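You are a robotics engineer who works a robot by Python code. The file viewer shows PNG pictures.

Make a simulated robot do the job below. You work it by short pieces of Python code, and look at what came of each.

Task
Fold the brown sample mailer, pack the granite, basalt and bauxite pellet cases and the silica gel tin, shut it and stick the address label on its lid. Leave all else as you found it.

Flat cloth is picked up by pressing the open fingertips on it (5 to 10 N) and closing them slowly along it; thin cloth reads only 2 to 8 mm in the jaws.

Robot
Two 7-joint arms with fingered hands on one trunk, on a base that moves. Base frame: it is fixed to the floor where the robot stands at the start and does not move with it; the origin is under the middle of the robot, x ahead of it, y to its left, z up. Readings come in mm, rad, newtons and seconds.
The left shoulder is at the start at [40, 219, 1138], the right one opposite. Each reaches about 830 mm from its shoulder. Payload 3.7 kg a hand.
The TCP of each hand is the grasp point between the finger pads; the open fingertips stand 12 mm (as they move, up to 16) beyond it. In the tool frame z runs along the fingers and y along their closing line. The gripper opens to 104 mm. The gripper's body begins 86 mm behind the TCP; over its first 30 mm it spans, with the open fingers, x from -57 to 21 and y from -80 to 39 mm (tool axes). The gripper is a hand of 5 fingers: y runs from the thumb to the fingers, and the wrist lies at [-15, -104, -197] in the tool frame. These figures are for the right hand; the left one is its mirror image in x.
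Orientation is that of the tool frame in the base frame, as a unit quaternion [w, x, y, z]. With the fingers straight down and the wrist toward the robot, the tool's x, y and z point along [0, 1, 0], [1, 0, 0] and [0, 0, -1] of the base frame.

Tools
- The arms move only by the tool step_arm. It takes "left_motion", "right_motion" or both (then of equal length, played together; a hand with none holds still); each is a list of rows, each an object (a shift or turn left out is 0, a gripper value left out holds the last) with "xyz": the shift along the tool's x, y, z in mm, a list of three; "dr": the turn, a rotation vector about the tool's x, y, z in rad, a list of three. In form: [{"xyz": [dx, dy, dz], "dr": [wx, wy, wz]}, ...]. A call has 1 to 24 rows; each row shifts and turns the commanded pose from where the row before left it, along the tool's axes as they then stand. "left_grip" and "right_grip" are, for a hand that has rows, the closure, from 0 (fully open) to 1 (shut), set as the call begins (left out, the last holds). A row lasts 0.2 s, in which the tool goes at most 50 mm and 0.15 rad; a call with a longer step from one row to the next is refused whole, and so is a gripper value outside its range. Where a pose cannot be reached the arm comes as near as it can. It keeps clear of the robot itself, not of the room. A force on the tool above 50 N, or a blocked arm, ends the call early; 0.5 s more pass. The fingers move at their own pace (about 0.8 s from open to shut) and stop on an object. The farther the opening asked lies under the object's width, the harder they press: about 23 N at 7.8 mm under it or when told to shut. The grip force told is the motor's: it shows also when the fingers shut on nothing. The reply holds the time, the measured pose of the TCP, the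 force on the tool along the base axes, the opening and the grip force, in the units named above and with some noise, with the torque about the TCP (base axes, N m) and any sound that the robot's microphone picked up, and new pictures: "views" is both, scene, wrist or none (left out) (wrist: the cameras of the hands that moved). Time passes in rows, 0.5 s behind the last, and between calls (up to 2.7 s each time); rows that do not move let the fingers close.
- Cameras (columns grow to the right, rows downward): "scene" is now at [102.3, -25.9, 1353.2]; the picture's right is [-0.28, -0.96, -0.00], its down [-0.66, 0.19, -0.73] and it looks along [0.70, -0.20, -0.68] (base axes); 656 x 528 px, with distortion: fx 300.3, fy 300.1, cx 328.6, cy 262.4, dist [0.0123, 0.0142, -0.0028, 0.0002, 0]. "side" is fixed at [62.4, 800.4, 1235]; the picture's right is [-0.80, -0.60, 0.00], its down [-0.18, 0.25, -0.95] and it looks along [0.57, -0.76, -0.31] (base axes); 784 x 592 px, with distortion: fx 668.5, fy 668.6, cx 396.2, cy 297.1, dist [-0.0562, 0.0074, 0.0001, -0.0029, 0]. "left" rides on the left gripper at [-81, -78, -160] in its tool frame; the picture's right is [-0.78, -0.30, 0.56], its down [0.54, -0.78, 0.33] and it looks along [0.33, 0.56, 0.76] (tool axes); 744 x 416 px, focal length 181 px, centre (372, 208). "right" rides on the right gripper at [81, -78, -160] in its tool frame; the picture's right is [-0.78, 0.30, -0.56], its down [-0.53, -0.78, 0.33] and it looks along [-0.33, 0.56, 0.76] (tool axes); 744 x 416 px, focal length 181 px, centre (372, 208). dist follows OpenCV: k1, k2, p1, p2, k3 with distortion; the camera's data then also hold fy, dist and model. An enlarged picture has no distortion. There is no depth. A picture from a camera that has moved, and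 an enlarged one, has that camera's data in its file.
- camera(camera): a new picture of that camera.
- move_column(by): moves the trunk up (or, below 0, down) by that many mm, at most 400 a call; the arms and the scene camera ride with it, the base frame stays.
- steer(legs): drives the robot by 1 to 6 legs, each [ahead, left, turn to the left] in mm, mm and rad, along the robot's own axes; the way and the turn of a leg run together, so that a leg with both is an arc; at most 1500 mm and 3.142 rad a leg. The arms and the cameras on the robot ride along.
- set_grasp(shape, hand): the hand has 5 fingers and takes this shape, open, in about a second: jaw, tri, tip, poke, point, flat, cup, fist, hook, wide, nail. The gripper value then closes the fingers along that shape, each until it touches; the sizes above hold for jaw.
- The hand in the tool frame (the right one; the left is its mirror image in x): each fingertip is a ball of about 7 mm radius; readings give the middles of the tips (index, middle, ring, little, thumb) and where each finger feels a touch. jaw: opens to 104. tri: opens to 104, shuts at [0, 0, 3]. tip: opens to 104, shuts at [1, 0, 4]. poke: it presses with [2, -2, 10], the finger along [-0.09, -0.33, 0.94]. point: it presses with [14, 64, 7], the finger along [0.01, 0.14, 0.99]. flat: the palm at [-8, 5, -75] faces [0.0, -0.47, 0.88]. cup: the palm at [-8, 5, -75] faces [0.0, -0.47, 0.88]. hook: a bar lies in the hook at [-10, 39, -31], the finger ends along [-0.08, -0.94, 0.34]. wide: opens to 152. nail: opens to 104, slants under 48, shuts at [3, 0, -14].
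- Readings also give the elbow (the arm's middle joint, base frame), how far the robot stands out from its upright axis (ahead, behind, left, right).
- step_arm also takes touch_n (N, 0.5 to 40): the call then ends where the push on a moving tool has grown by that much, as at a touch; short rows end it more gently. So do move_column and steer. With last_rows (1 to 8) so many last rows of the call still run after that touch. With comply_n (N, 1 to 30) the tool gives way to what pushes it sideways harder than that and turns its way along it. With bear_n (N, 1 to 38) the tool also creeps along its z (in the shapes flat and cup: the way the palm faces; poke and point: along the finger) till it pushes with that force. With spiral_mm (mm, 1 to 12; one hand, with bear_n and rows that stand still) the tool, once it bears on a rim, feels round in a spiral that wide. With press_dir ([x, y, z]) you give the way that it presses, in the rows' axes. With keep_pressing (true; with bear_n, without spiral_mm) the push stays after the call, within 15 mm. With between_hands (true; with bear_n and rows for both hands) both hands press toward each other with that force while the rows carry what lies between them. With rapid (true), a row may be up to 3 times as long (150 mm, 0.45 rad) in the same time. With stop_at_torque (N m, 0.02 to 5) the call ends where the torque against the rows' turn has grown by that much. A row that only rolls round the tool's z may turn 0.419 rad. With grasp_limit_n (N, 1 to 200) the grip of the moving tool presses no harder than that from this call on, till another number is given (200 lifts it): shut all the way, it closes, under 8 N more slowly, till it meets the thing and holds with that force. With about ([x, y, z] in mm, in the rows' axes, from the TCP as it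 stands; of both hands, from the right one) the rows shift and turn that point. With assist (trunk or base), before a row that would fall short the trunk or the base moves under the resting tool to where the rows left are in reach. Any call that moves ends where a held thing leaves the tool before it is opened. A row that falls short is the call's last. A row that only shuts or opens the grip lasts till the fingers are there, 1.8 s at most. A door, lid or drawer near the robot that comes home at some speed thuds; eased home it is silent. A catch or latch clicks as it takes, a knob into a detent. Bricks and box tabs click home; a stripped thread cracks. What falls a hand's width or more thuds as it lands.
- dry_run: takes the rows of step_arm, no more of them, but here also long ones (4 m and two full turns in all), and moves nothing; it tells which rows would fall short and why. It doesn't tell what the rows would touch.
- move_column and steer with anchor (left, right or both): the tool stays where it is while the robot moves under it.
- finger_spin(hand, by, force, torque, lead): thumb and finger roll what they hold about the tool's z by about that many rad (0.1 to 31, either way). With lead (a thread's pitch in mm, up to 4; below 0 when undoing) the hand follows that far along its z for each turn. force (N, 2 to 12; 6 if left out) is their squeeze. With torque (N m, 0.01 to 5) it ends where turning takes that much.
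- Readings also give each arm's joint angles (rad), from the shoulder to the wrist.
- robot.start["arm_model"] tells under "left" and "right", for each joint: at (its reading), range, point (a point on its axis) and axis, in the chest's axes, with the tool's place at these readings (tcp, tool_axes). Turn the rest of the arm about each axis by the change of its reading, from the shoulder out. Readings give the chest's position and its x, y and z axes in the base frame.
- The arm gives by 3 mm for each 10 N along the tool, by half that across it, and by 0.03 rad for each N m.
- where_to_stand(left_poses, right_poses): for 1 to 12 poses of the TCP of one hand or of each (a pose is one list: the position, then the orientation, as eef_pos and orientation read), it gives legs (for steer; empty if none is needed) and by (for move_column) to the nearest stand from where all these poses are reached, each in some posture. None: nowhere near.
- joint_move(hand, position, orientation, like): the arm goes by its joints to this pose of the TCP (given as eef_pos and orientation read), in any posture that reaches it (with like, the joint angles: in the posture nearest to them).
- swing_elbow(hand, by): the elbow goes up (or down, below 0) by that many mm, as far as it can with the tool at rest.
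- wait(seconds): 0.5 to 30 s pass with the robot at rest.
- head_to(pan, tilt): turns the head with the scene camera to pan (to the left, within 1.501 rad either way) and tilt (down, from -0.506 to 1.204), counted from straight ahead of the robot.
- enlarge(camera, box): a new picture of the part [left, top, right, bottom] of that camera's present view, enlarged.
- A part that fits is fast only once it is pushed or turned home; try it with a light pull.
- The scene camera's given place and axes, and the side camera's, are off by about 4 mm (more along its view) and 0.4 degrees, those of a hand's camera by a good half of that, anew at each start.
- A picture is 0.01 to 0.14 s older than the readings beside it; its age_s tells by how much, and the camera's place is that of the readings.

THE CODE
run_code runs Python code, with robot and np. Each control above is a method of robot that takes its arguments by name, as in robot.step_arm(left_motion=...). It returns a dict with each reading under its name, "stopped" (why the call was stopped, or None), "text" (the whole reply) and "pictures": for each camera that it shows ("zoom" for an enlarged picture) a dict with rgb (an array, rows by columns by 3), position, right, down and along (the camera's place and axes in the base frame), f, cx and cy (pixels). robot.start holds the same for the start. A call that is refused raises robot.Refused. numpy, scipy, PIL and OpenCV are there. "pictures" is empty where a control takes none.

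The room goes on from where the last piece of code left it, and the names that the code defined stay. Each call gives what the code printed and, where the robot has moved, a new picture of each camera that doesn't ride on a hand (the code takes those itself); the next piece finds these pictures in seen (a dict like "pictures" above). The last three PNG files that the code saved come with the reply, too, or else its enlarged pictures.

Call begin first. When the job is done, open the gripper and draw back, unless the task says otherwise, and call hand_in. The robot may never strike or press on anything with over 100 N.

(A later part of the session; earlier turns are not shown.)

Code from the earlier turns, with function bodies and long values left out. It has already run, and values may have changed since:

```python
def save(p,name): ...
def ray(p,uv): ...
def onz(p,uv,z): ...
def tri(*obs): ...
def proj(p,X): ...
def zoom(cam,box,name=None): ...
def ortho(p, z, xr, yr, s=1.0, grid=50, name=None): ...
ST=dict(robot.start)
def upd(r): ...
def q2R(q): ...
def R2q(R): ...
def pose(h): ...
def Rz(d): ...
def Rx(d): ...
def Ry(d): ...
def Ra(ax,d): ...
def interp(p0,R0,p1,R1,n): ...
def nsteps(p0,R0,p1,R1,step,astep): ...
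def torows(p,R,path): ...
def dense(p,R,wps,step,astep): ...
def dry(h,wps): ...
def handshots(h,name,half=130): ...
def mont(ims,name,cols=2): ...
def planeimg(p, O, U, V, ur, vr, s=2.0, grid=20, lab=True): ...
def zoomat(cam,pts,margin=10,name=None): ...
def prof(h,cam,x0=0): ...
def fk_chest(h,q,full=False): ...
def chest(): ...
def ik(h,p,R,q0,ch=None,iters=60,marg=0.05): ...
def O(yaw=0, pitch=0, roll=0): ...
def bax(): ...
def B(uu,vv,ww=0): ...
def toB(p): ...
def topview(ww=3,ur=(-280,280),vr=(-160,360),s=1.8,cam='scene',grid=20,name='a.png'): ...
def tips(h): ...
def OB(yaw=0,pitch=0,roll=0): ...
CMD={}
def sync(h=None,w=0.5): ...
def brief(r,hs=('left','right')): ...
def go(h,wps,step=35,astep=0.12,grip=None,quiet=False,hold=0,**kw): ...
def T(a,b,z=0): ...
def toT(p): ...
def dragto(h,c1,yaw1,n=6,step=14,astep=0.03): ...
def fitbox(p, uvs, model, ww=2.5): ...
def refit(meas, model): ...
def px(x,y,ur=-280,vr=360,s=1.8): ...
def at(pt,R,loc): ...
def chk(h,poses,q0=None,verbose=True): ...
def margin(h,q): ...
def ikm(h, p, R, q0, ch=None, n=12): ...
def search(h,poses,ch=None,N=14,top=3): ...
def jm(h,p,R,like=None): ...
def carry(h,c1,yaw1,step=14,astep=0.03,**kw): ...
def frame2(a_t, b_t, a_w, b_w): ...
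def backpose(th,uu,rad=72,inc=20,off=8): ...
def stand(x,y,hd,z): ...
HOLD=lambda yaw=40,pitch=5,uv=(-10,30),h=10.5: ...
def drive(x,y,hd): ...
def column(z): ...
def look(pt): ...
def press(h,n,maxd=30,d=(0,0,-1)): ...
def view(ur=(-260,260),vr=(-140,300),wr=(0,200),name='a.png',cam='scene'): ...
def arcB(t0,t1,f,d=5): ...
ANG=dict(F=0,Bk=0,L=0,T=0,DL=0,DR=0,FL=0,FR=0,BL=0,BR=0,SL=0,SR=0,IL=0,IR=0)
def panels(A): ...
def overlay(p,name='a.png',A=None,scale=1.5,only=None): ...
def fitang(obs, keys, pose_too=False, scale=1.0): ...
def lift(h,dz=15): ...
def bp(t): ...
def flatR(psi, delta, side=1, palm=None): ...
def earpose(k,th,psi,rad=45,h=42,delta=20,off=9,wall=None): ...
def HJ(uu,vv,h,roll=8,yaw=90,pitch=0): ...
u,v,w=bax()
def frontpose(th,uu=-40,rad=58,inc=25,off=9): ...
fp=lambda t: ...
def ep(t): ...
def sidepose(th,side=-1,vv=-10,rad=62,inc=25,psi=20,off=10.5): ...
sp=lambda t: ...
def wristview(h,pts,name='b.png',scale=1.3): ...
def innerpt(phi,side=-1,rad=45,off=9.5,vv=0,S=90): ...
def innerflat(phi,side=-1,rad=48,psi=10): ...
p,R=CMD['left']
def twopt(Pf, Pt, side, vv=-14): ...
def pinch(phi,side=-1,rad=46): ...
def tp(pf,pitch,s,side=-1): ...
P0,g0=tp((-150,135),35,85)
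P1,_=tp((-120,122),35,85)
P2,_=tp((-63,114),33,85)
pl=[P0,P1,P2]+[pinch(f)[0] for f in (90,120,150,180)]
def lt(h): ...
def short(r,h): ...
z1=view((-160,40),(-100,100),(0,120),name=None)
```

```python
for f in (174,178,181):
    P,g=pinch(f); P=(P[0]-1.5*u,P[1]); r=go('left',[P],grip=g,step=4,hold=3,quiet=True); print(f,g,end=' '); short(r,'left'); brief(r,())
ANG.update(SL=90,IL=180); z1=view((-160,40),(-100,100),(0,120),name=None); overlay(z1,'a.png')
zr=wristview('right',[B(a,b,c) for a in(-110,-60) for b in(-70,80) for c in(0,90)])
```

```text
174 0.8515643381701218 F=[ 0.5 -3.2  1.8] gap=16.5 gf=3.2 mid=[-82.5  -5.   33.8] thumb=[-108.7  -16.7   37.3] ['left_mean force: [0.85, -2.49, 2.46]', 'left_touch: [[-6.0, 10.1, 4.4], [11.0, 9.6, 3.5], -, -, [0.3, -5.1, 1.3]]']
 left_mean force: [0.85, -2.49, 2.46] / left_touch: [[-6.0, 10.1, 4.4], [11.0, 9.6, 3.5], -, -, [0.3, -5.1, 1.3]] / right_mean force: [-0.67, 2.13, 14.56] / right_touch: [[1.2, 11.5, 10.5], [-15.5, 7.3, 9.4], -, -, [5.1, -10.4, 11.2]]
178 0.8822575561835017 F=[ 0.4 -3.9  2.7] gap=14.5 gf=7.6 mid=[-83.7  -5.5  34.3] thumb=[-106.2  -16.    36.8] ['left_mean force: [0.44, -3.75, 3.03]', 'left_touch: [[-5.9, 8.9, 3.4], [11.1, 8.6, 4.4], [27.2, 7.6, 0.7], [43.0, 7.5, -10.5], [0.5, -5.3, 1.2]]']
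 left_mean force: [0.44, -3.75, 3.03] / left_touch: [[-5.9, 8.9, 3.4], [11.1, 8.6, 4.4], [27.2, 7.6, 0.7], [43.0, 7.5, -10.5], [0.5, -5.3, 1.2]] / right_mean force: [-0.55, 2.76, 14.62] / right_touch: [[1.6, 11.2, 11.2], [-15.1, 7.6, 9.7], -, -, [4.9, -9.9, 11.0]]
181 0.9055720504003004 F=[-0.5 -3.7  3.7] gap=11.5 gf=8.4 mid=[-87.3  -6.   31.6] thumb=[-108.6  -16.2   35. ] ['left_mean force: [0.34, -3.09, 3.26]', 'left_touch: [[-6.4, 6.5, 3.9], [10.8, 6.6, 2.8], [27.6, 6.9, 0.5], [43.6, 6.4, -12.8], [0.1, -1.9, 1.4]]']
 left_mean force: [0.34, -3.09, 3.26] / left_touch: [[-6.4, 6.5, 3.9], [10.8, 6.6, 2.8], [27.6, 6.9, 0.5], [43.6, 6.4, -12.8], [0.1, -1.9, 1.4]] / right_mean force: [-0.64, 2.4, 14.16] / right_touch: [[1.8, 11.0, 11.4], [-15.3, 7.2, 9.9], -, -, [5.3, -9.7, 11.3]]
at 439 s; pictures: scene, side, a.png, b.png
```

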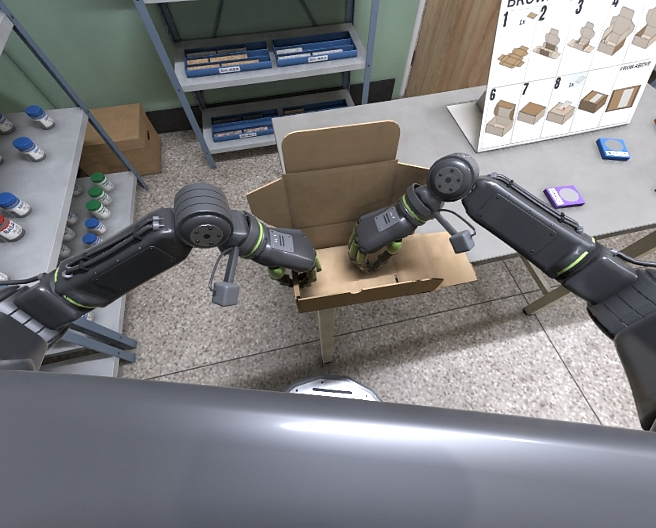

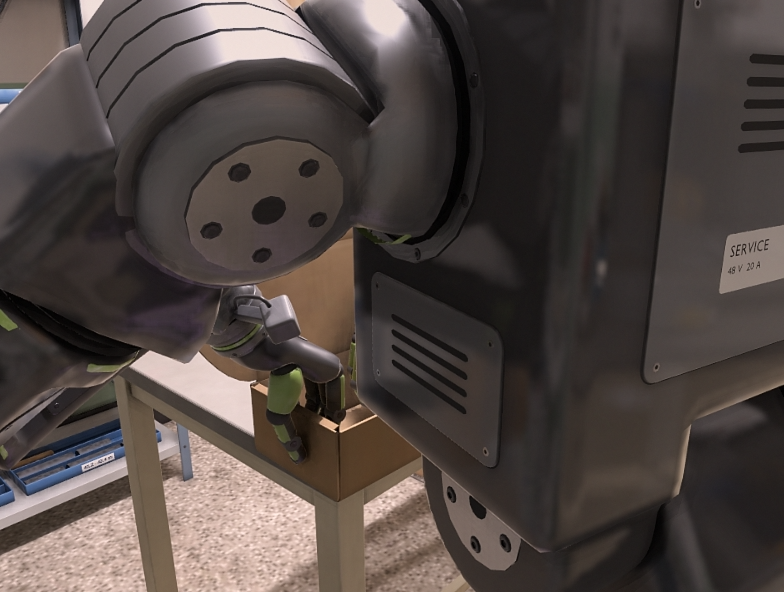

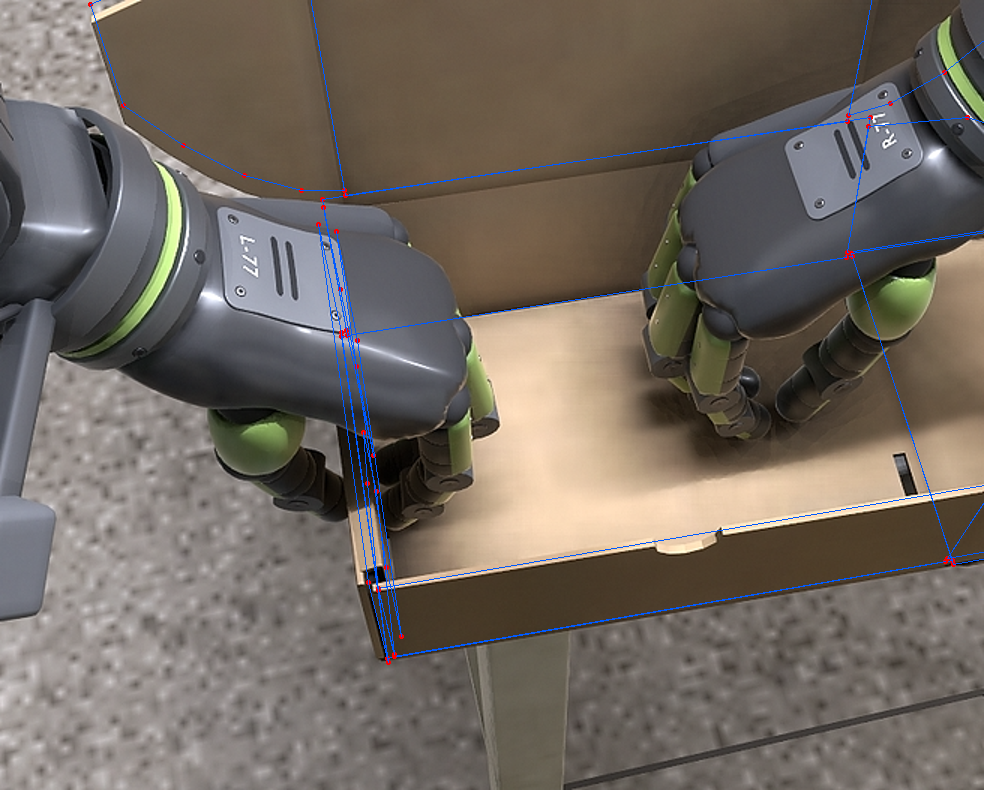

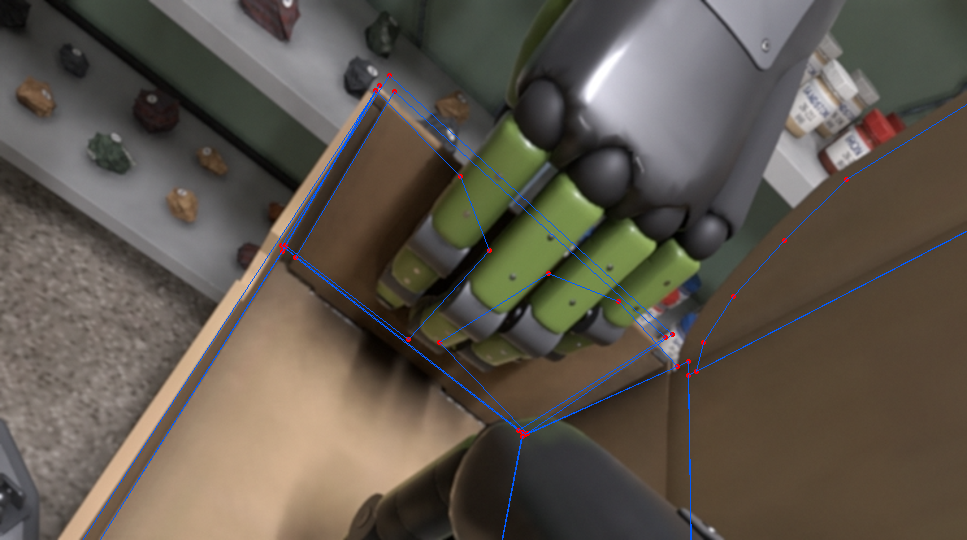

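```python
p,R=CMD['left']
r=go('left',[(p+1.5*u+1.0*w,R)],grip=0.94,step=4,hold=4,quiet=True); short(r,'left'); print(r['text'][-300:])
r=go('left',[(None,None)],grip=1.0,step=4,hold=5,quiet=True); short(r,'left'); print(r['text'][-300:]); print([k for k in r if k not in ST or 'sound' in k])
z1=view((-160,40),(-100,100),(0,120),name=None); overlay(z1,'a.png')
zr=wristview('right',[B(a,b,c) for a in(-110,-60) for b in(-70,80) for c in(0,90)])
```

```text
F=[-1.8 -1.5  1.8] gap=11.5 gf=15.4 mid=[-87.5  -5.2  31.7] thumb=[-106.5  -16.2   32.9] ['left_mean force: [-0.69, -0.75, 1.88]', 'left_touch: [[-6.7, 5.8, 2.5], [11.8, 6.3, 3.0], [28.4, 6.0, 1.0], [42.0, 5.2, -12.6], [-0.5, -2.8, 1.2]]']
, -1.396]
trunk travel left (down, up): [-456.0, 16.0]
robot x, y, heading: [152.0, 445.9, -0.408]
stands out: [493.0, 303.0, 500.0, 456.0]
chest position: [151.0, 444.4, 1218.6]
chest axes: [[0.9192, -0.3938, -0.0003], [0.3938, 0.9192, -0.0004], [0.0005, 0.0003, 1.0]]
head pan, tilt: [0.091, 1.072]
F=[ 0.4 -1.9  1.8] gap=9.1 gf=22.8 mid=[-87.5  -6.8  32.1] thumb=[-106.3  -15.9   33.1] ['left_mean force: [-0.16, -1.13, 2.55]', 'left_touch: [[-6.9, 6.1, 3.3], [9.1, 5.7, 2.9], [26.9, 6.4, 0.9], [42.1, 6.3, -12.1], [0.4, -3.4, 1.8]]']
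, -1.396]
trunk travel left (down, up): [-456.0, 16.0]
robot x, y, heading: [152.0, 445.9, -0.408]
stands out: [493.0, 303.0, 500.0, 456.0]
chest position: [151.3, 444.2, 1218.6]
chest axes: [[0.9192, -0.3938, -0.0006], [0.3938, 0.9192, -0.0004], [0.0007, 0.0001, 1.0]]
head pan, tilt: [0.091, 1.072]
[]
at 442 s; pictures: scene, side, a.png, b.png
```

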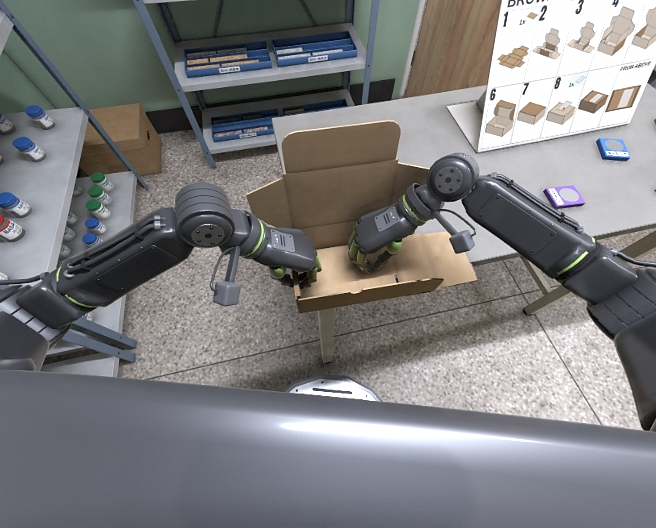

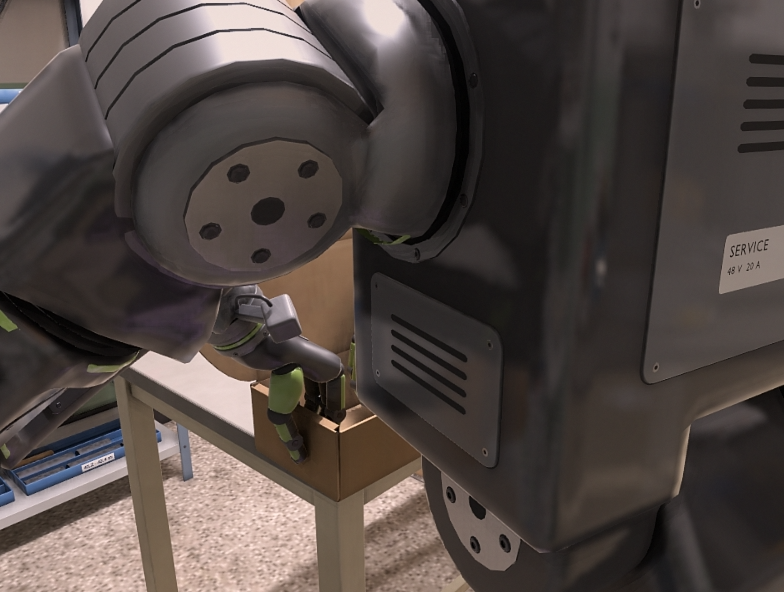

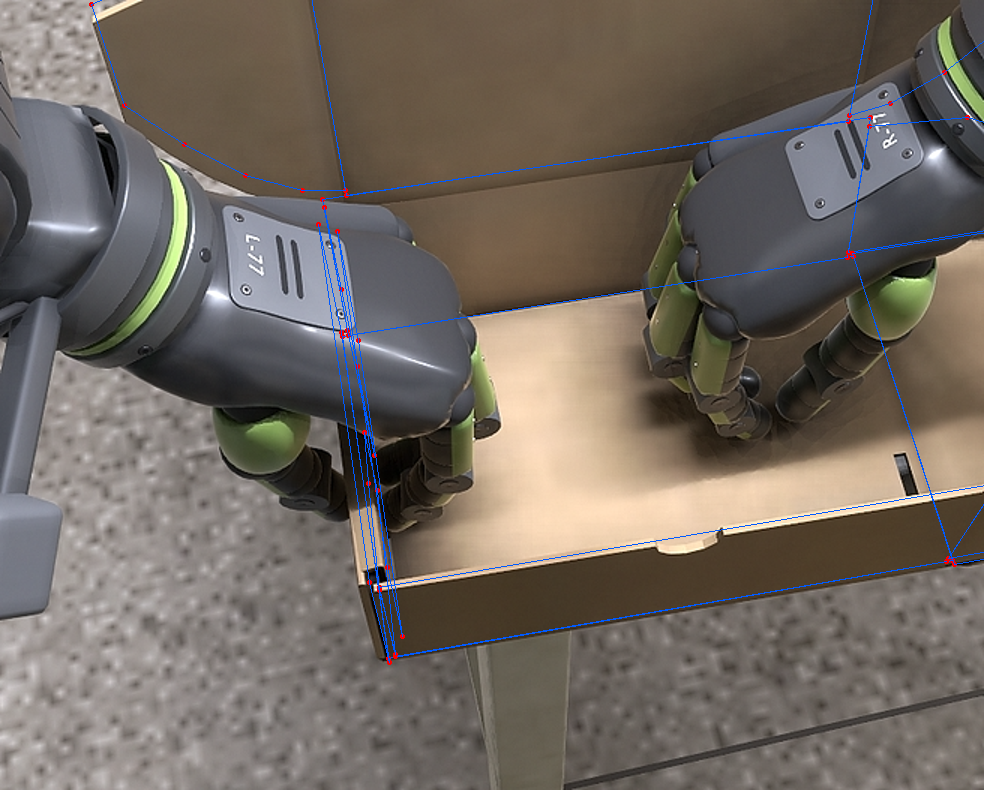

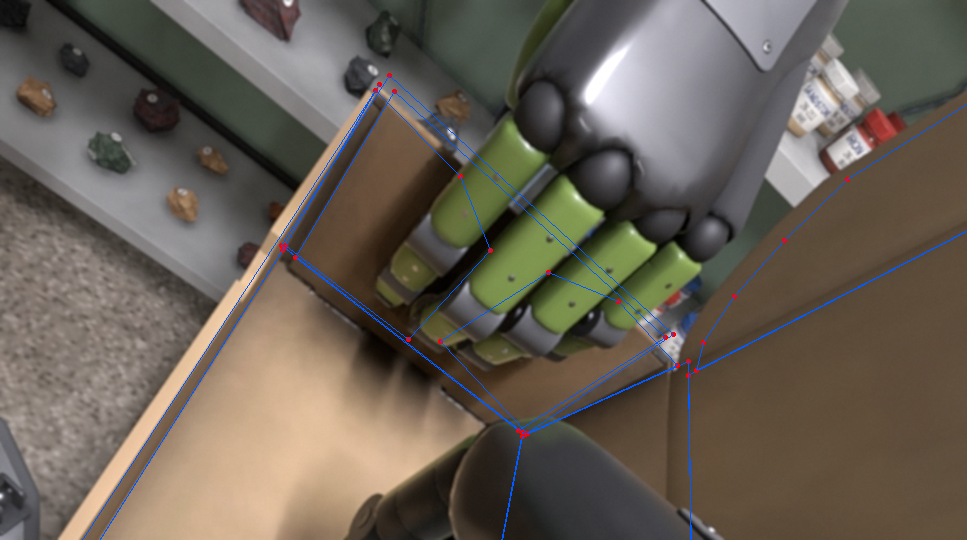

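```python
r=go('left',[(None,None)],grip=0.88,step=4,hold=3,quiet=True); short(r,'left')
p,R=CMD['left']
r=go('left',[(p+3*u,R)],grip=0.7,step=4,hold=4,quiet=True); short(r,'left'); brief(r,())
z1=view((-160,40),(-100,100),(0,120),name=None); overlay(z1,'a.png')
zr=zoomat('right',[B(a,b,c) for a in(-110,-80) for b in(-70,70) for c in(0,30)],6,'b.png')
```

```text
F=[ 0.2 -0.5  0.8] gap=13.4 gf=0.0 mid=[-86.1  -7.2  30.6] thumb=[-108.8  -16.4   32.4] ['left_mean force: [0.36, -1.45, 1.23]', 'left_touch: [[-6.8, 6.5, 3.9], -, -, -, -]']
F=[0.3 0.  0.2] gap=31.8 gf=0.1 mid=[-73.   -6.8  30.2] thumb=[-120.2  -16.1   33.2] ['left_mean force: [0.11, 0.0, -0.01]']
 left_mean force: [0.11, 0.0, -0.01] / right_mean force: [-0.54, 1.35, 14.19] / right_touch: [[1.5, 11.3, 11.3], [-14.9, 7.4, 10.0], -, -, [4.8, -9.5, 11.2]]
at 444 s; pictures: scene, side, a.png, b.png
```

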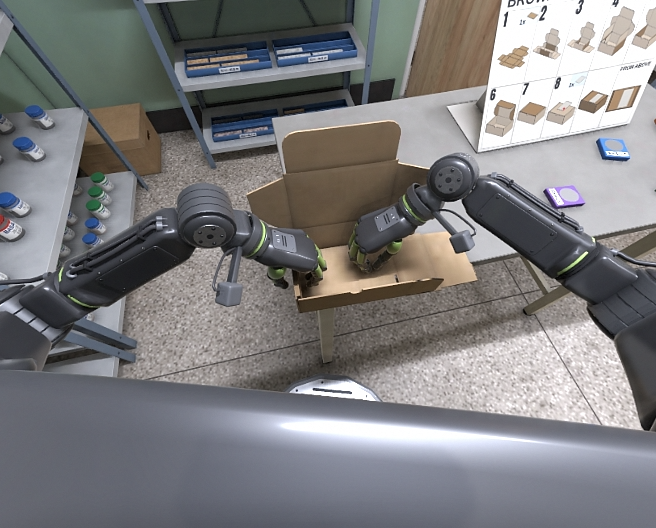

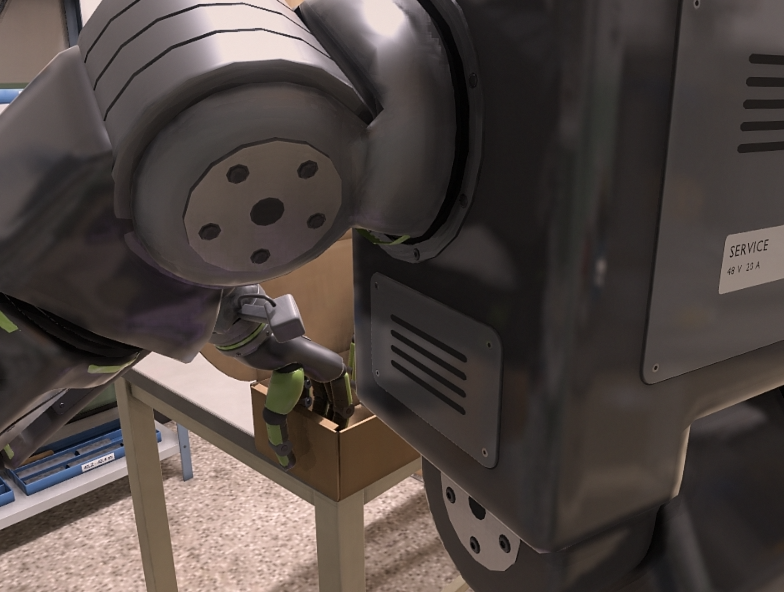

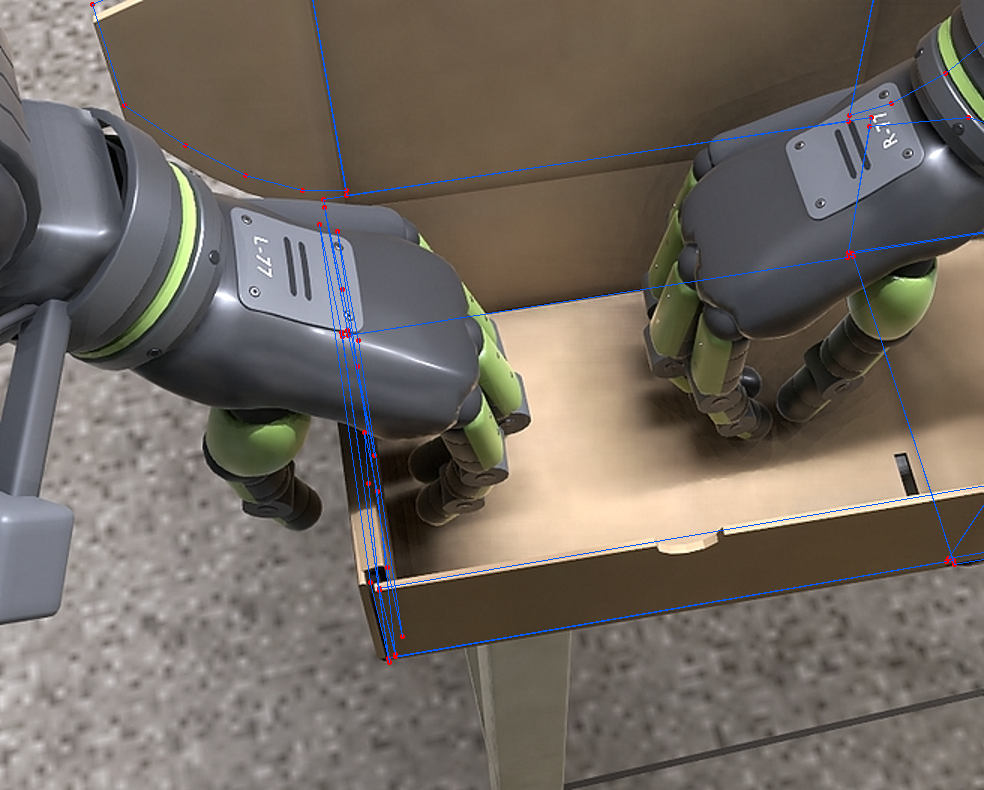

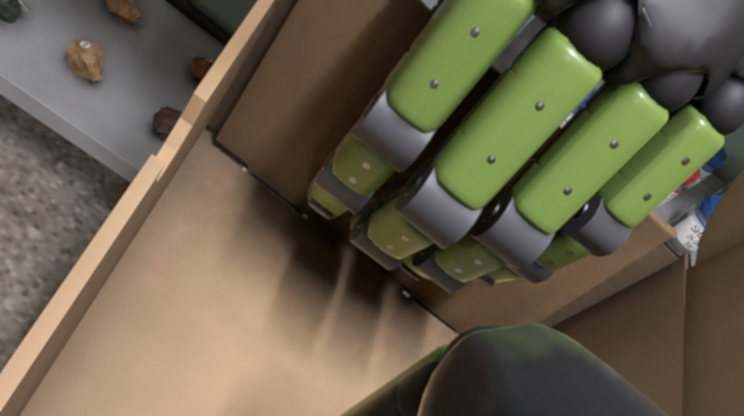

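```python
p,R=CMD['left']
r=go('left',[(p+70*w,R),(p+90*w-60*u-10*v,R)],step=12)
z1=view((-130,-30),(-80,90),(0,80),name='a.png')
zr=zoomat('right',[B(a,b,c) for a in(-100,-90) for b in(-60,60) for c in(0,15)],4,'b.png')
zs=zoomat('side',[B(a,b,c) for a in(-110,-60) for b in(-70,80) for c in(-10,90)],6,'c.png')
```

```text
L p=[476.5 455.7 985.4] F=[-0.5 -0.6 -0.2] gap=31.7 gf=0.2 |  right_touch: [[2.7, 10.6, 10.3], [-15.4, 6.6, 10.4], -, -, [5.8, -9.7, 10.4]]
     err [-0.4 -0.4 -0.5] 0.4
at 447 s; pictures: scene, side, a.png, b.png, c.png
```

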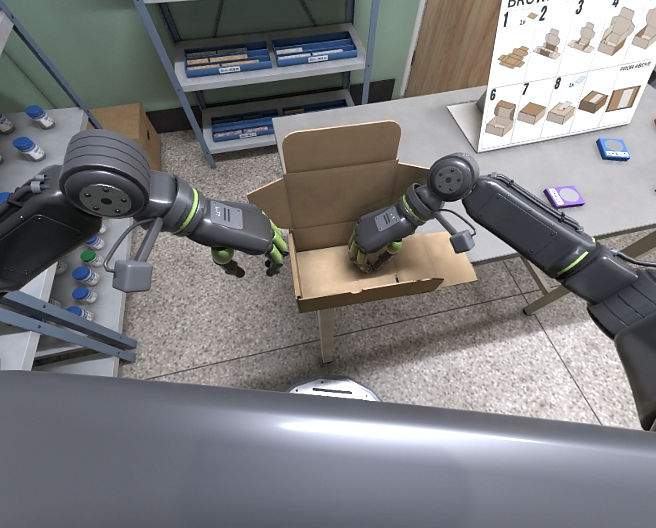

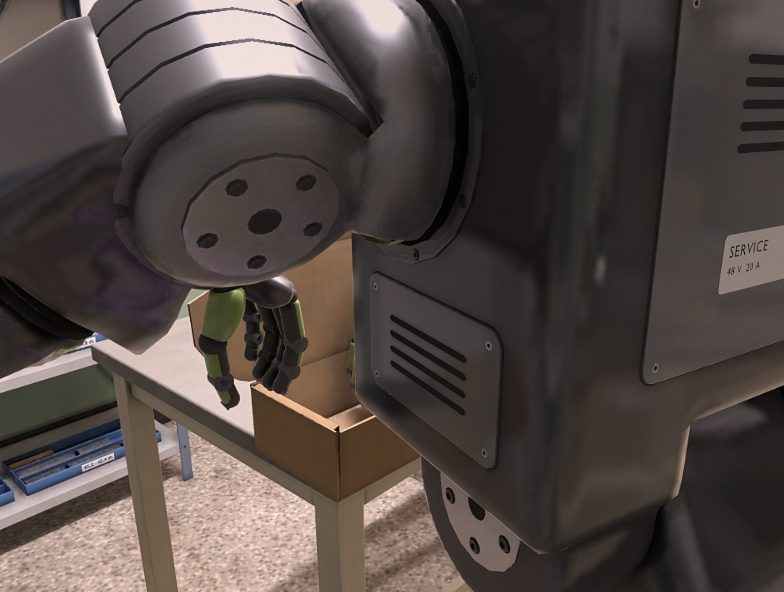

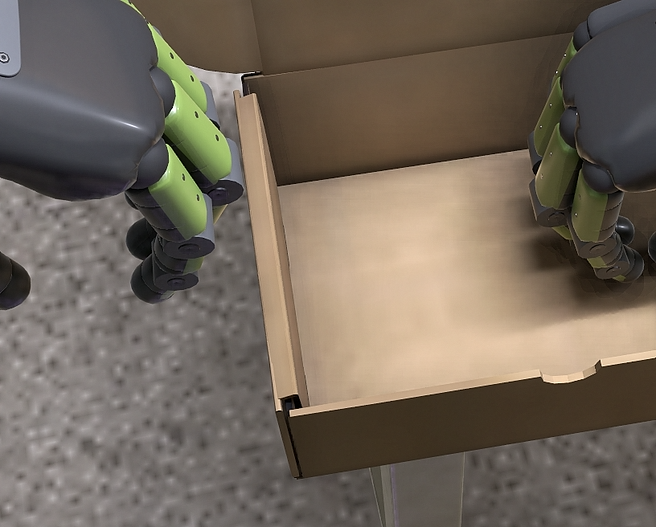

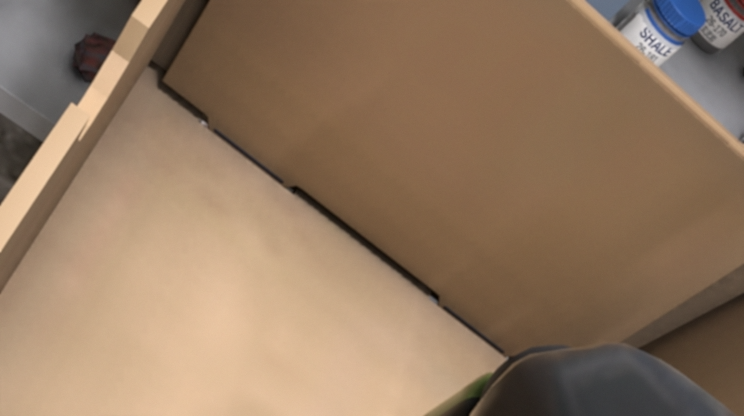

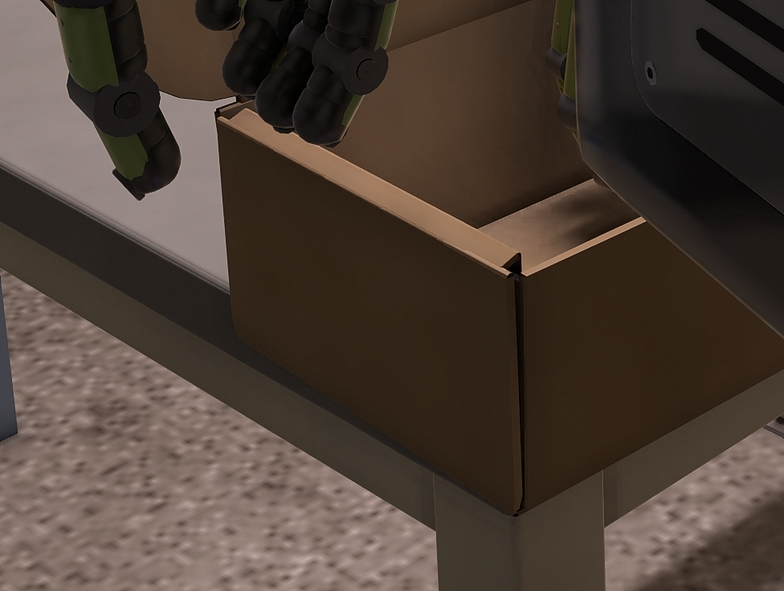

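```python
ANG.update(SL=89,IL=180,Bk=81.5)
lift('right',14)
p,R=CMD['right']
r=go('right',[(p+20*w+10*u-5*v,R),(p+100*w+60*u-20*v,R),(B(200,-80,170),OB(60))],step=20)
p,R=CMD['left']
r=go('left',[(p+40*w-30*v,OB(-70))],step=25)
drive(50,235,6)
look(B(40,20,30))
z1=view((-130,260),(-100,100),(0,200),name=None); overlay(z1,'a.png')
```

```text
R p=[475.5 238.8 879. ] F=[ 0.6  0.  -0.2] gap=13.8 gf=0.1 |  stopped in row 1 (right hand): the held thing left the tool; the commanded pose is now the measured one
     err [ 0.1  1.4 -0.9] 0.1
R p=[ 374.4  106.8 1031.9] F=[ 0.4  0.4 -0.7] gap=13.9 gf=0.1 |  
     err [-0.6 -2.5  1.9] 0.2
L p=[468.8 456.  996.7] F=[0.3 0.6 0.2] gap=31.7 gf=0.0 |  left hand out of reach, approached as far as the arm can: row 2 (row 2: joint 4 at its end (1 is at the shoulder); short by 16.0 mm and 0.105 rad)
     err [ 21.6  -3.6 -29.2] 14.4
L p=[322.3 394.1 997.8] F=[-0.2  0.4 -0.4] gap=31.7 gf=0.1 | R p=[ 407.2   43.9 1031.4] F=[0.3 0.1 0.6] gap=13.9 gf=0.1 |  
[46.7, 226.9, 0.092] [50.0, 231.2, 1218.2] [406.0, 302.0, 547.0, 596.0]
at 458 s; pictures: scene, side, a.png
```

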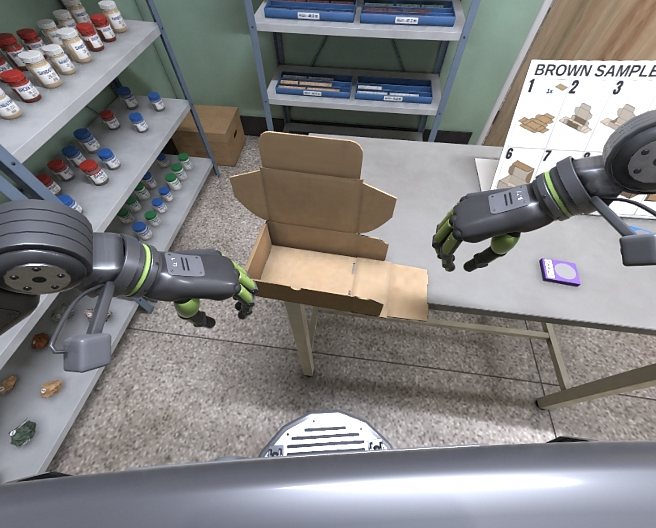

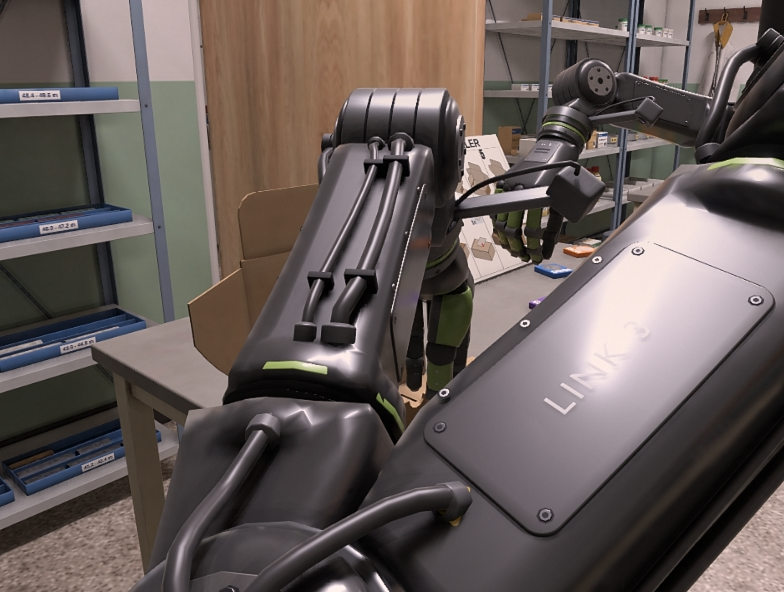

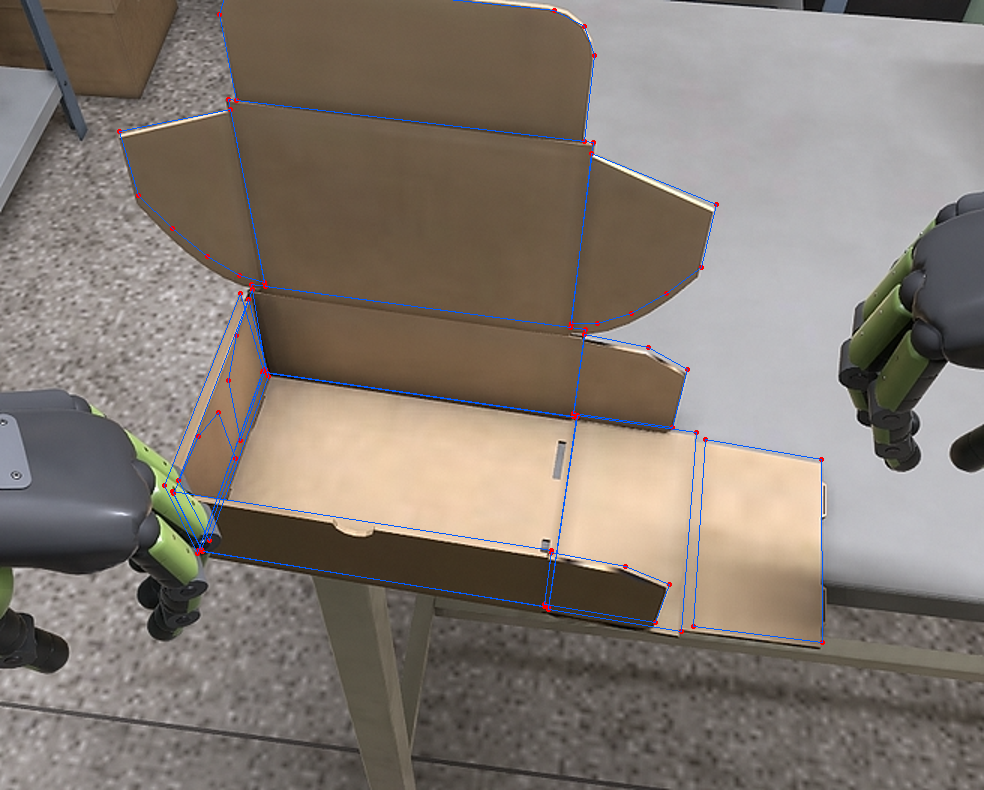

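```python
fitang([(z1,(551,553),'F',2),(z1,(822,646),'IR',1),(z1,(821,461),'IR',2),(z1,(695,433),'SR',2),(z1,(576,418),'base',2),(z1,(266,376),'base',3),(z1,(584,334),'Bk',2),(z1,(250,291),'Bk',1),(z1,(592,145),'L',2),(z1,(228,101),'L',1)],['Bk','L','F'],True,scale=1.5)
u,v,w=bax()
pl=[HJ(-45,-40,130,3,-90),HJ(-42,-10,90,3,-90),HJ(-42,-8,24,3,-90)]
chk('left',pl)
r=go('left',pl,step=20,grip=0.92); sync('left'); r=go('left',pl[-1:],quiet=True)
press('left',13)
print([np.round(toB(t),1) for t in tips('left')])
upd(robot.set_grasp(shape='flat',hand='right')); sync('right')
def ep(t): return earpose('BR',t,np.interp(t,[0,40,90,135],[-10,0,10,10]),wall=np.interp(t,[0,60,135],[82,86,83]),h=44)
Pp=ep(-25)
pr=[(Pp[0]+90*u-120*v+60*w,Pp[1]),(Pp[0]+70*u+15*w,Pp[1]),Pp]
chk('right',pr+[ep(45),ep(90),ep(138)]); r=dry('right',pr+[ep(45),ep(90),ep(138)])
```

```text
{'Bk': 84.2, 'L': 0.9, 'F': 87.9} res [ 0.1  0.   0.3 -1.   0.2  0.3  0.8  0.8  0.5  0.7 -2.7 -1.3  0.2  0.7 -0.3 -0.9  0.6 -0.3 -0.1  0.3] {'c': array([479.445, 297.006, 860.   ]), 'yaw': np.float64(-7.575945637455383)}
[446. 347. 990.] e=0.000 [ 0.94  0.53 -0.79  1.77  1.59 -1.63 -0.75] elbow [ 287.  625. 1063.]
[475. 340. 950.] e=0.000 [ 0.92  0.47 -0.83  1.61  1.53 -1.58 -0.87] elbow [ 292.  608. 1053.]
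[477. 340. 884.] e=0.000 [ 0.82  0.46 -0.87  1.52  1.46 -1.49 -1.  ] elbow [ 277.  602. 1030.]
L p=[476.9 339.  886.3] F=[ 0.  -0.1 -0.5] gap=10.1 gf=0.1 |  
     err [-0.2 -0.7  2.3] 0.3
L p=[477.4 340.1 876.6] F=[0.1 0.2 0.2] gap=9.3 gf=6.1 |  left_touch: [-, [15.2, 7.6, 11.4], -, -, -] / stopped in row 6 (left hand): the force on the tool changed by as much as was asked; the commanded pose now lies on the row's line, as far along as the tool got
     err [ 0.3  0.4 22.6] 0.6
L p=[477.9 341.1 873.9] F=[-0.7  1.9 13.4] gap=8.1 gf=0.0 |  left_mean force: [-0.69, 1.55, 14.29] / left_touch: [-, [15.3, 7.2, 10.2], -, -, [-2.9, -14.9, 11.7]] / right_mean force: [-0.22, -0.12, -0.35]
[array([-32.3, -13.3,  10.1]), array([-31.9,   3.2,   9. ]), array([-32. ,  21. ,  12.8]), array([-29.1,  35.2,  24.3]), array([-55.1,  -7.5,  10. ])]
[352.   8. 996.] e=0.000 [ 0.47  1.33 -0.82  1.7   2.57 -1.38 -0.16] elbow [ 187. -279. 1144.]
[473.  12. 951.] e=0.000 [ 0.77  0.88 -0.87  1.05  2.34 -1.67 -0.16] elbow [ 286. -200. 1074.]
[482.  82. 936.] e=0.000 [ 0.78  0.77 -0.9   1.1   2.3  -1.54 -0.1 ] elbow [ 301. -174. 1057.]
[417. 104. 942.] e=0.000 [ 0.48  1.03 -0.82  1.63  2.37 -1.11  0.02] elbow [ 224. -236. 1069.]
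[395. 150. 944.] e=0.000 [ 0.37  1.09 -0.83  1.88  2.31 -0.76  0.13] elbow [ 202. -247. 1073.]
[409. 185. 944.] e=0.000 [ 0.47  0.99 -0.9   1.86  2.21 -0.72  0.24] elbow [ 225. -228. 1057.]
every row is in reach
right fingertips at the last pose, as now bent (base frame): [[502.0, 219.0, 933.0], [505.0, 220.0, 909.0], [499.0, 206.0, 892.0], [485.0, 178.0, 879.0], [485.0, 190.0, 977.0]]
at 470 s; pictures: scene, side
```

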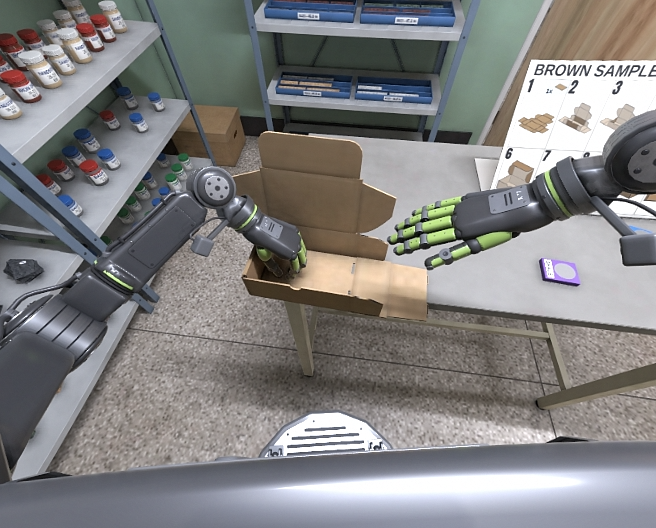

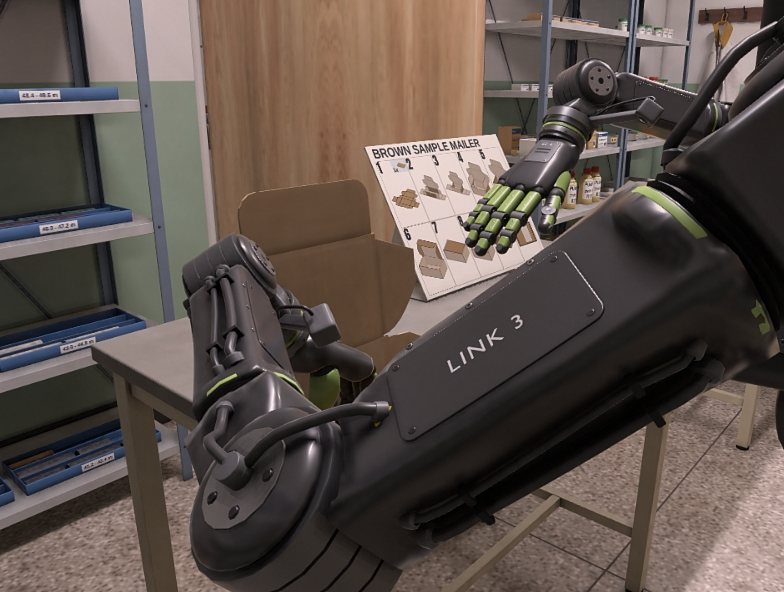

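```python
r=go('right',pr[:2],step=25); sync('right'); r=go('right',pr[2:],step=12,touch_n=4)
print([np.round(toB(t),1) for t in tips('right')])
r=go('right',arcB(-25,45,ep,8),step=12,hold=3)
r=go('right',arcB(45,90,ep,8),step=12,hold=3)
r=go('right',arcB(90,137,ep,6),step=12,hold=3)
ANG['BR']=133; z1=view((-60,180),(-100,100),(0,80),name=None); overlay(z1,'a.png')
r=go('right',arcB(137,80,ep,8),step=12,quiet=True)
p,R=CMD['right']; r=go('right',(p+90*u+20*w,R),step=20)
ANG['BR']=92; z1=view((-60,180),(-100,100),(0,80),name=None); overlay(z1,'b.png')
```

```text
R p=[473.9  12.1 949.8] F=[0.1 0.  0.1] gap=95.8 gf=0.1 |  left_touch: [-, [14.9, 9.0, 12.3], -, -, [-3.0, -16.0, 11.8]]
     err [ 0.6 -0.2 -0.9] 0.3
R p=[480.8  83.1 934.1] F=[-0.1 -0.4  0.4] gap=95.8 gf=0.2 |  left_touch: [-, [15.3, 8.6, 12.2], -, -, [-4.2, -15.1, 12.3]]
     err [-1.7  1.4 -1.6] 0.1
[array([138.6,  96. ,  64. ]), array([135.7,  98.7,  39.3]), array([151.4,  99.5,  22.6]), array([182.7, 101.6,   9.4]), array([171.3,  96.1, 106.8])]
R p=[416.8 104.7 943.1] F=[ 1.4 -0.4 -1.1] gap=95.8 gf=0.1 |  left_mean force: [-0.23, 1.39, 13.58] / left_touch: [-, [15.7, 8.9, 11.1], -, -, [-3.1, -15.4, 12.1]] / right_mean force: [1.24, -1.03, -0.64] / right_touch: [-, [-8.9, 104.1, -13.1], -, -, -]
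     err [-0.3  1.   1.1] 0.5
R p=[394.  148.8 942.5] F=[ 0.4 -1.8  0.1] gap=95.8 gf=0.0 |  left_mean force: [-0.54, 0.66, 13.36] / left_touch: [-, [15.1, 9.4, 11.2], -, -, [-4.4, -15.2, 12.2]] / right_mean force: [0.25, -1.6, -0.11] / right_touch: [-, [-5.7, 114.5, -17.8], -, -, -]
     err [-1.1 -0.9 -1.3] 0.2
R p=[406.5 184.7 944.3] F=[-1.9 -0.6 -0.1] gap=95.8 gf=0.3 |  left_mean force: [-0.8, 0.83, 13.26] / left_touch: [-, [14.4, 8.7, 10.7], -, -, [-4.6, -15.1, 11.4]] / right_mean force: [-1.17, -0.7, 0.53] / right_touch: [-, [-6.6, 113.6, -18.8], -, -, -]
     err [-2.4  0.8  0.1] 0.1
R p=[383.5  48.3 964.6] F=[-0.2 -0.4  0.1] gap=95.8 gf=0.1 |  left_touch: [-, [14.0, 9.4, 11.1], -, -, [-3.8, -14.7, 11.9]]
     err [-1.9 -1.   1.2] 0.4
at 490 s; pictures: scene, side, a.png, b.png
```

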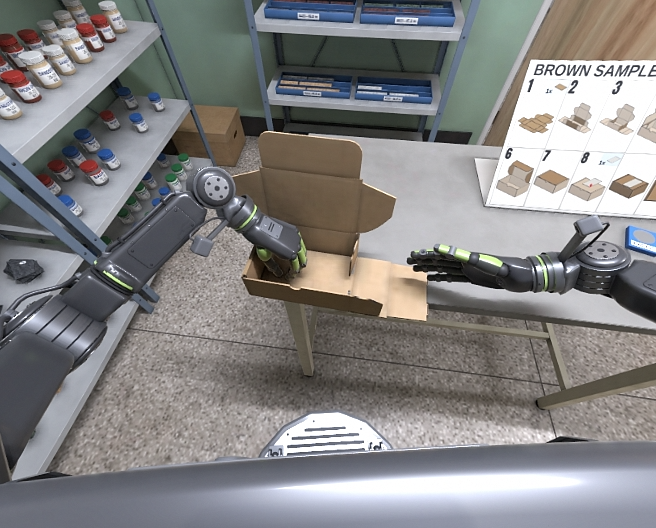

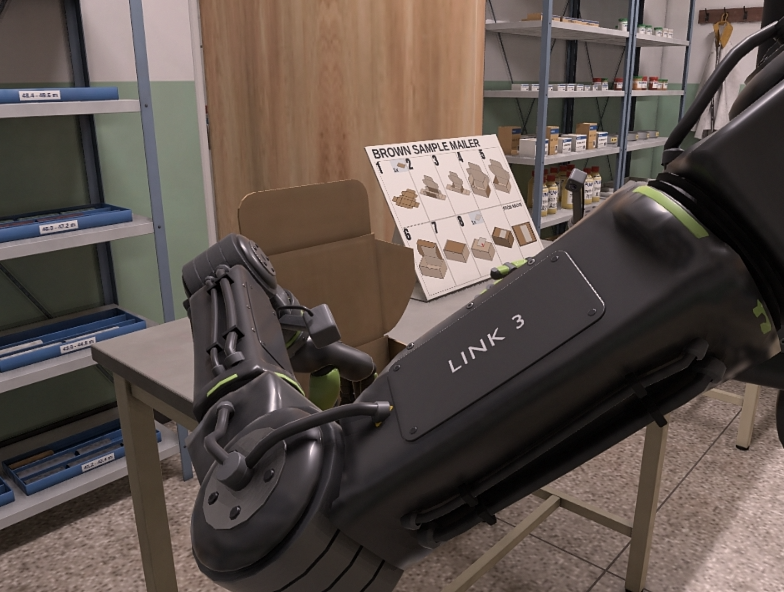

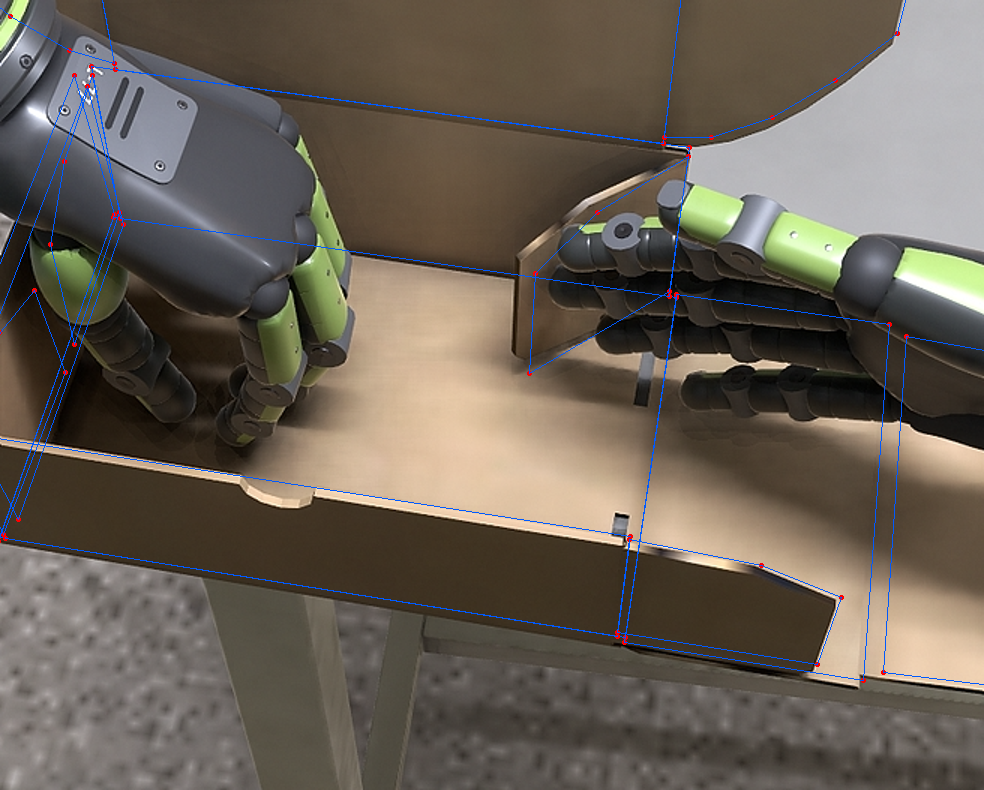

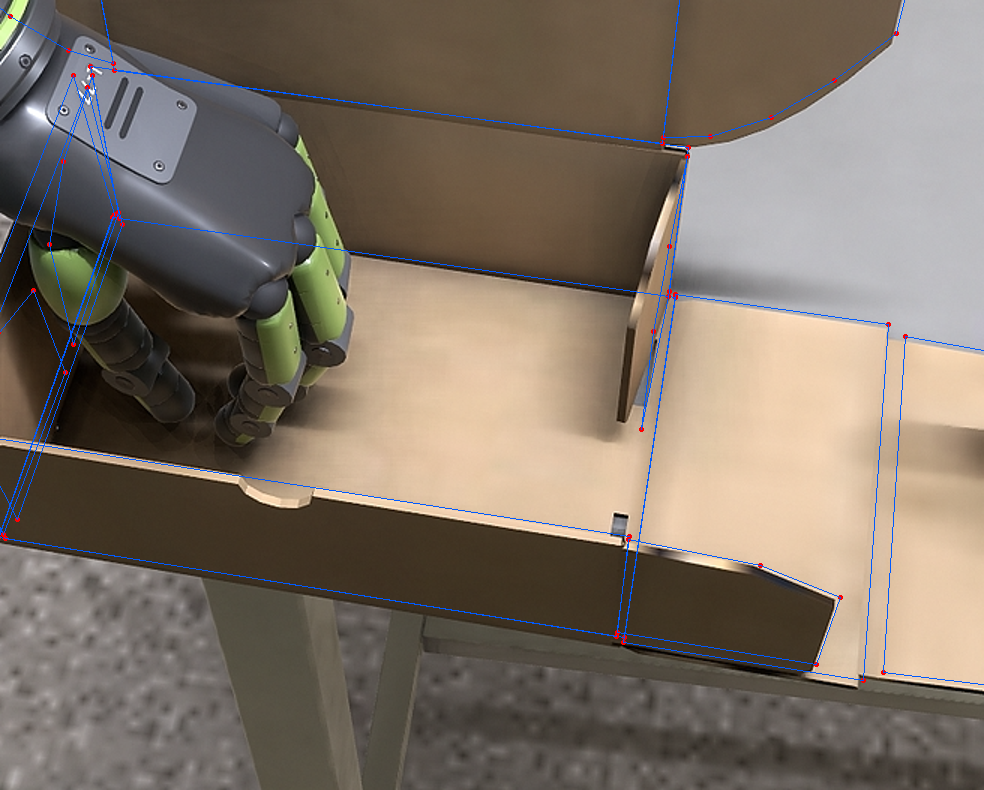

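```python
ANG['BR']=98
def ep(t): return earpose('FR',t,np.interp(t,[0,45,90,138],[25,20,5,-2]),wall=np.interp(t,[0,30,90,138],[88,90,89,86]),h=44)
p,R=CMD['right']; Pp=ep(-30)
r=go('right',[(p-110*v,R),(Pp[0]+40*u-15*v,Pp[1])],step=25); sync('right'); r=go('right',[Pp],step=12)
r=go('right',arcB(-30,45,ep,8),step=12,hold=3)
r=go('right',arcB(45,90,ep,8),step=12,hold=3)
r=go('right',arcB(90,135,ep,6),step=12,hold=3)
ANG['FR']=133; z1=view((-60,180),(-100,100),(0,80),name=None); overlay(z1,'a.png')
r=go('right',arcB(135,80,ep,8),step=12,quiet=True)
p,R=CMD['right']; r=go('right',(p+90*u+20*w,R),step=20)
ANG['FR']=92; z1=view((-60,180),(-100,100),(0,80),name=None); overlay(z1,'b.png')
```

```text
R p=[241.  129.9 937.4] F=[1.2 0.2 0. ] gap=95.8 gf=0.0 |  left_touch: [-, [14.4, 9.2, 11.6], -, -, [-3.9, -14.7, 11.4]]
     err [-1.8  0.9 -1.5] 0.2
R p=[265.4 166.3 939.9] F=[0.  1.1 0.6] gap=95.8 gf=0.0 |  left_touch: [-, [14.4, 9.8, 12.5], -, -, [-3.3, -15.0, 11.5]]
     err [ 2.5 -0.4  1. ] 0.5
R p=[322.2 147.4 939.3] F=[-0.7 -1.3 -0.9] gap=95.8 gf=0.1 |  left_mean force: [0.67, 0.07, 12.62] / left_touch: [-, [14.9, 9.5, 11.5], -, -, [-2.6, -15.7, 12.4]] / right_mean force: [-0.65, -0.91, -0.08] / right_touch: [-, [-5.9, 113.7, -17.1], -, -, -]
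     err [ 2.   0.7 -0.7] 0.1
R p=[352.5 149.4 939.6] F=[-1.1 -0.6  0.1] gap=95.8 gf=0.1 |  left_mean force: [-0.07, -0.28, 12.68] / left_touch: [-, [13.6, 9.2, 10.9], -, -, [-2.9, -16.0, 12.7]] / right_mean force: [-0.15, -0.7, -0.19] / right_touch: [-, [-7.4, 113.6, -19.4], -, -, -]
     err [ 1.5  1.6 -1.1] 0.5
R p=[353.3 174.4 943.6] F=[ 0.6 -1.1  1.4] gap=95.8 gf=0.0 |  left_mean force: [0.17, -0.26, 12.73] / left_touch: [-, [13.9, 9.6, 11.7], -, -, [-3.3, -16.4, 12.1]] / right_mean force: [0.55, -1.35, 0.24] / right_touch: [-, [-9.5, 105.7, -12.2], -, -, -]
     err [1.1 1.4 1.2] 0.3
R p=[335.2  57.9 960.3] F=[-0.4  0.4  0.4] gap=95.8 gf=0.1 |  left_touch: [-, [14.0, 9.1, 12.1], -, -, [-2.8, -15.8, 12.2]]
     err [ 1.5  1.2 -0.3] 0.4
at 509 s; pictures: scene, side, a.png, b.png
```

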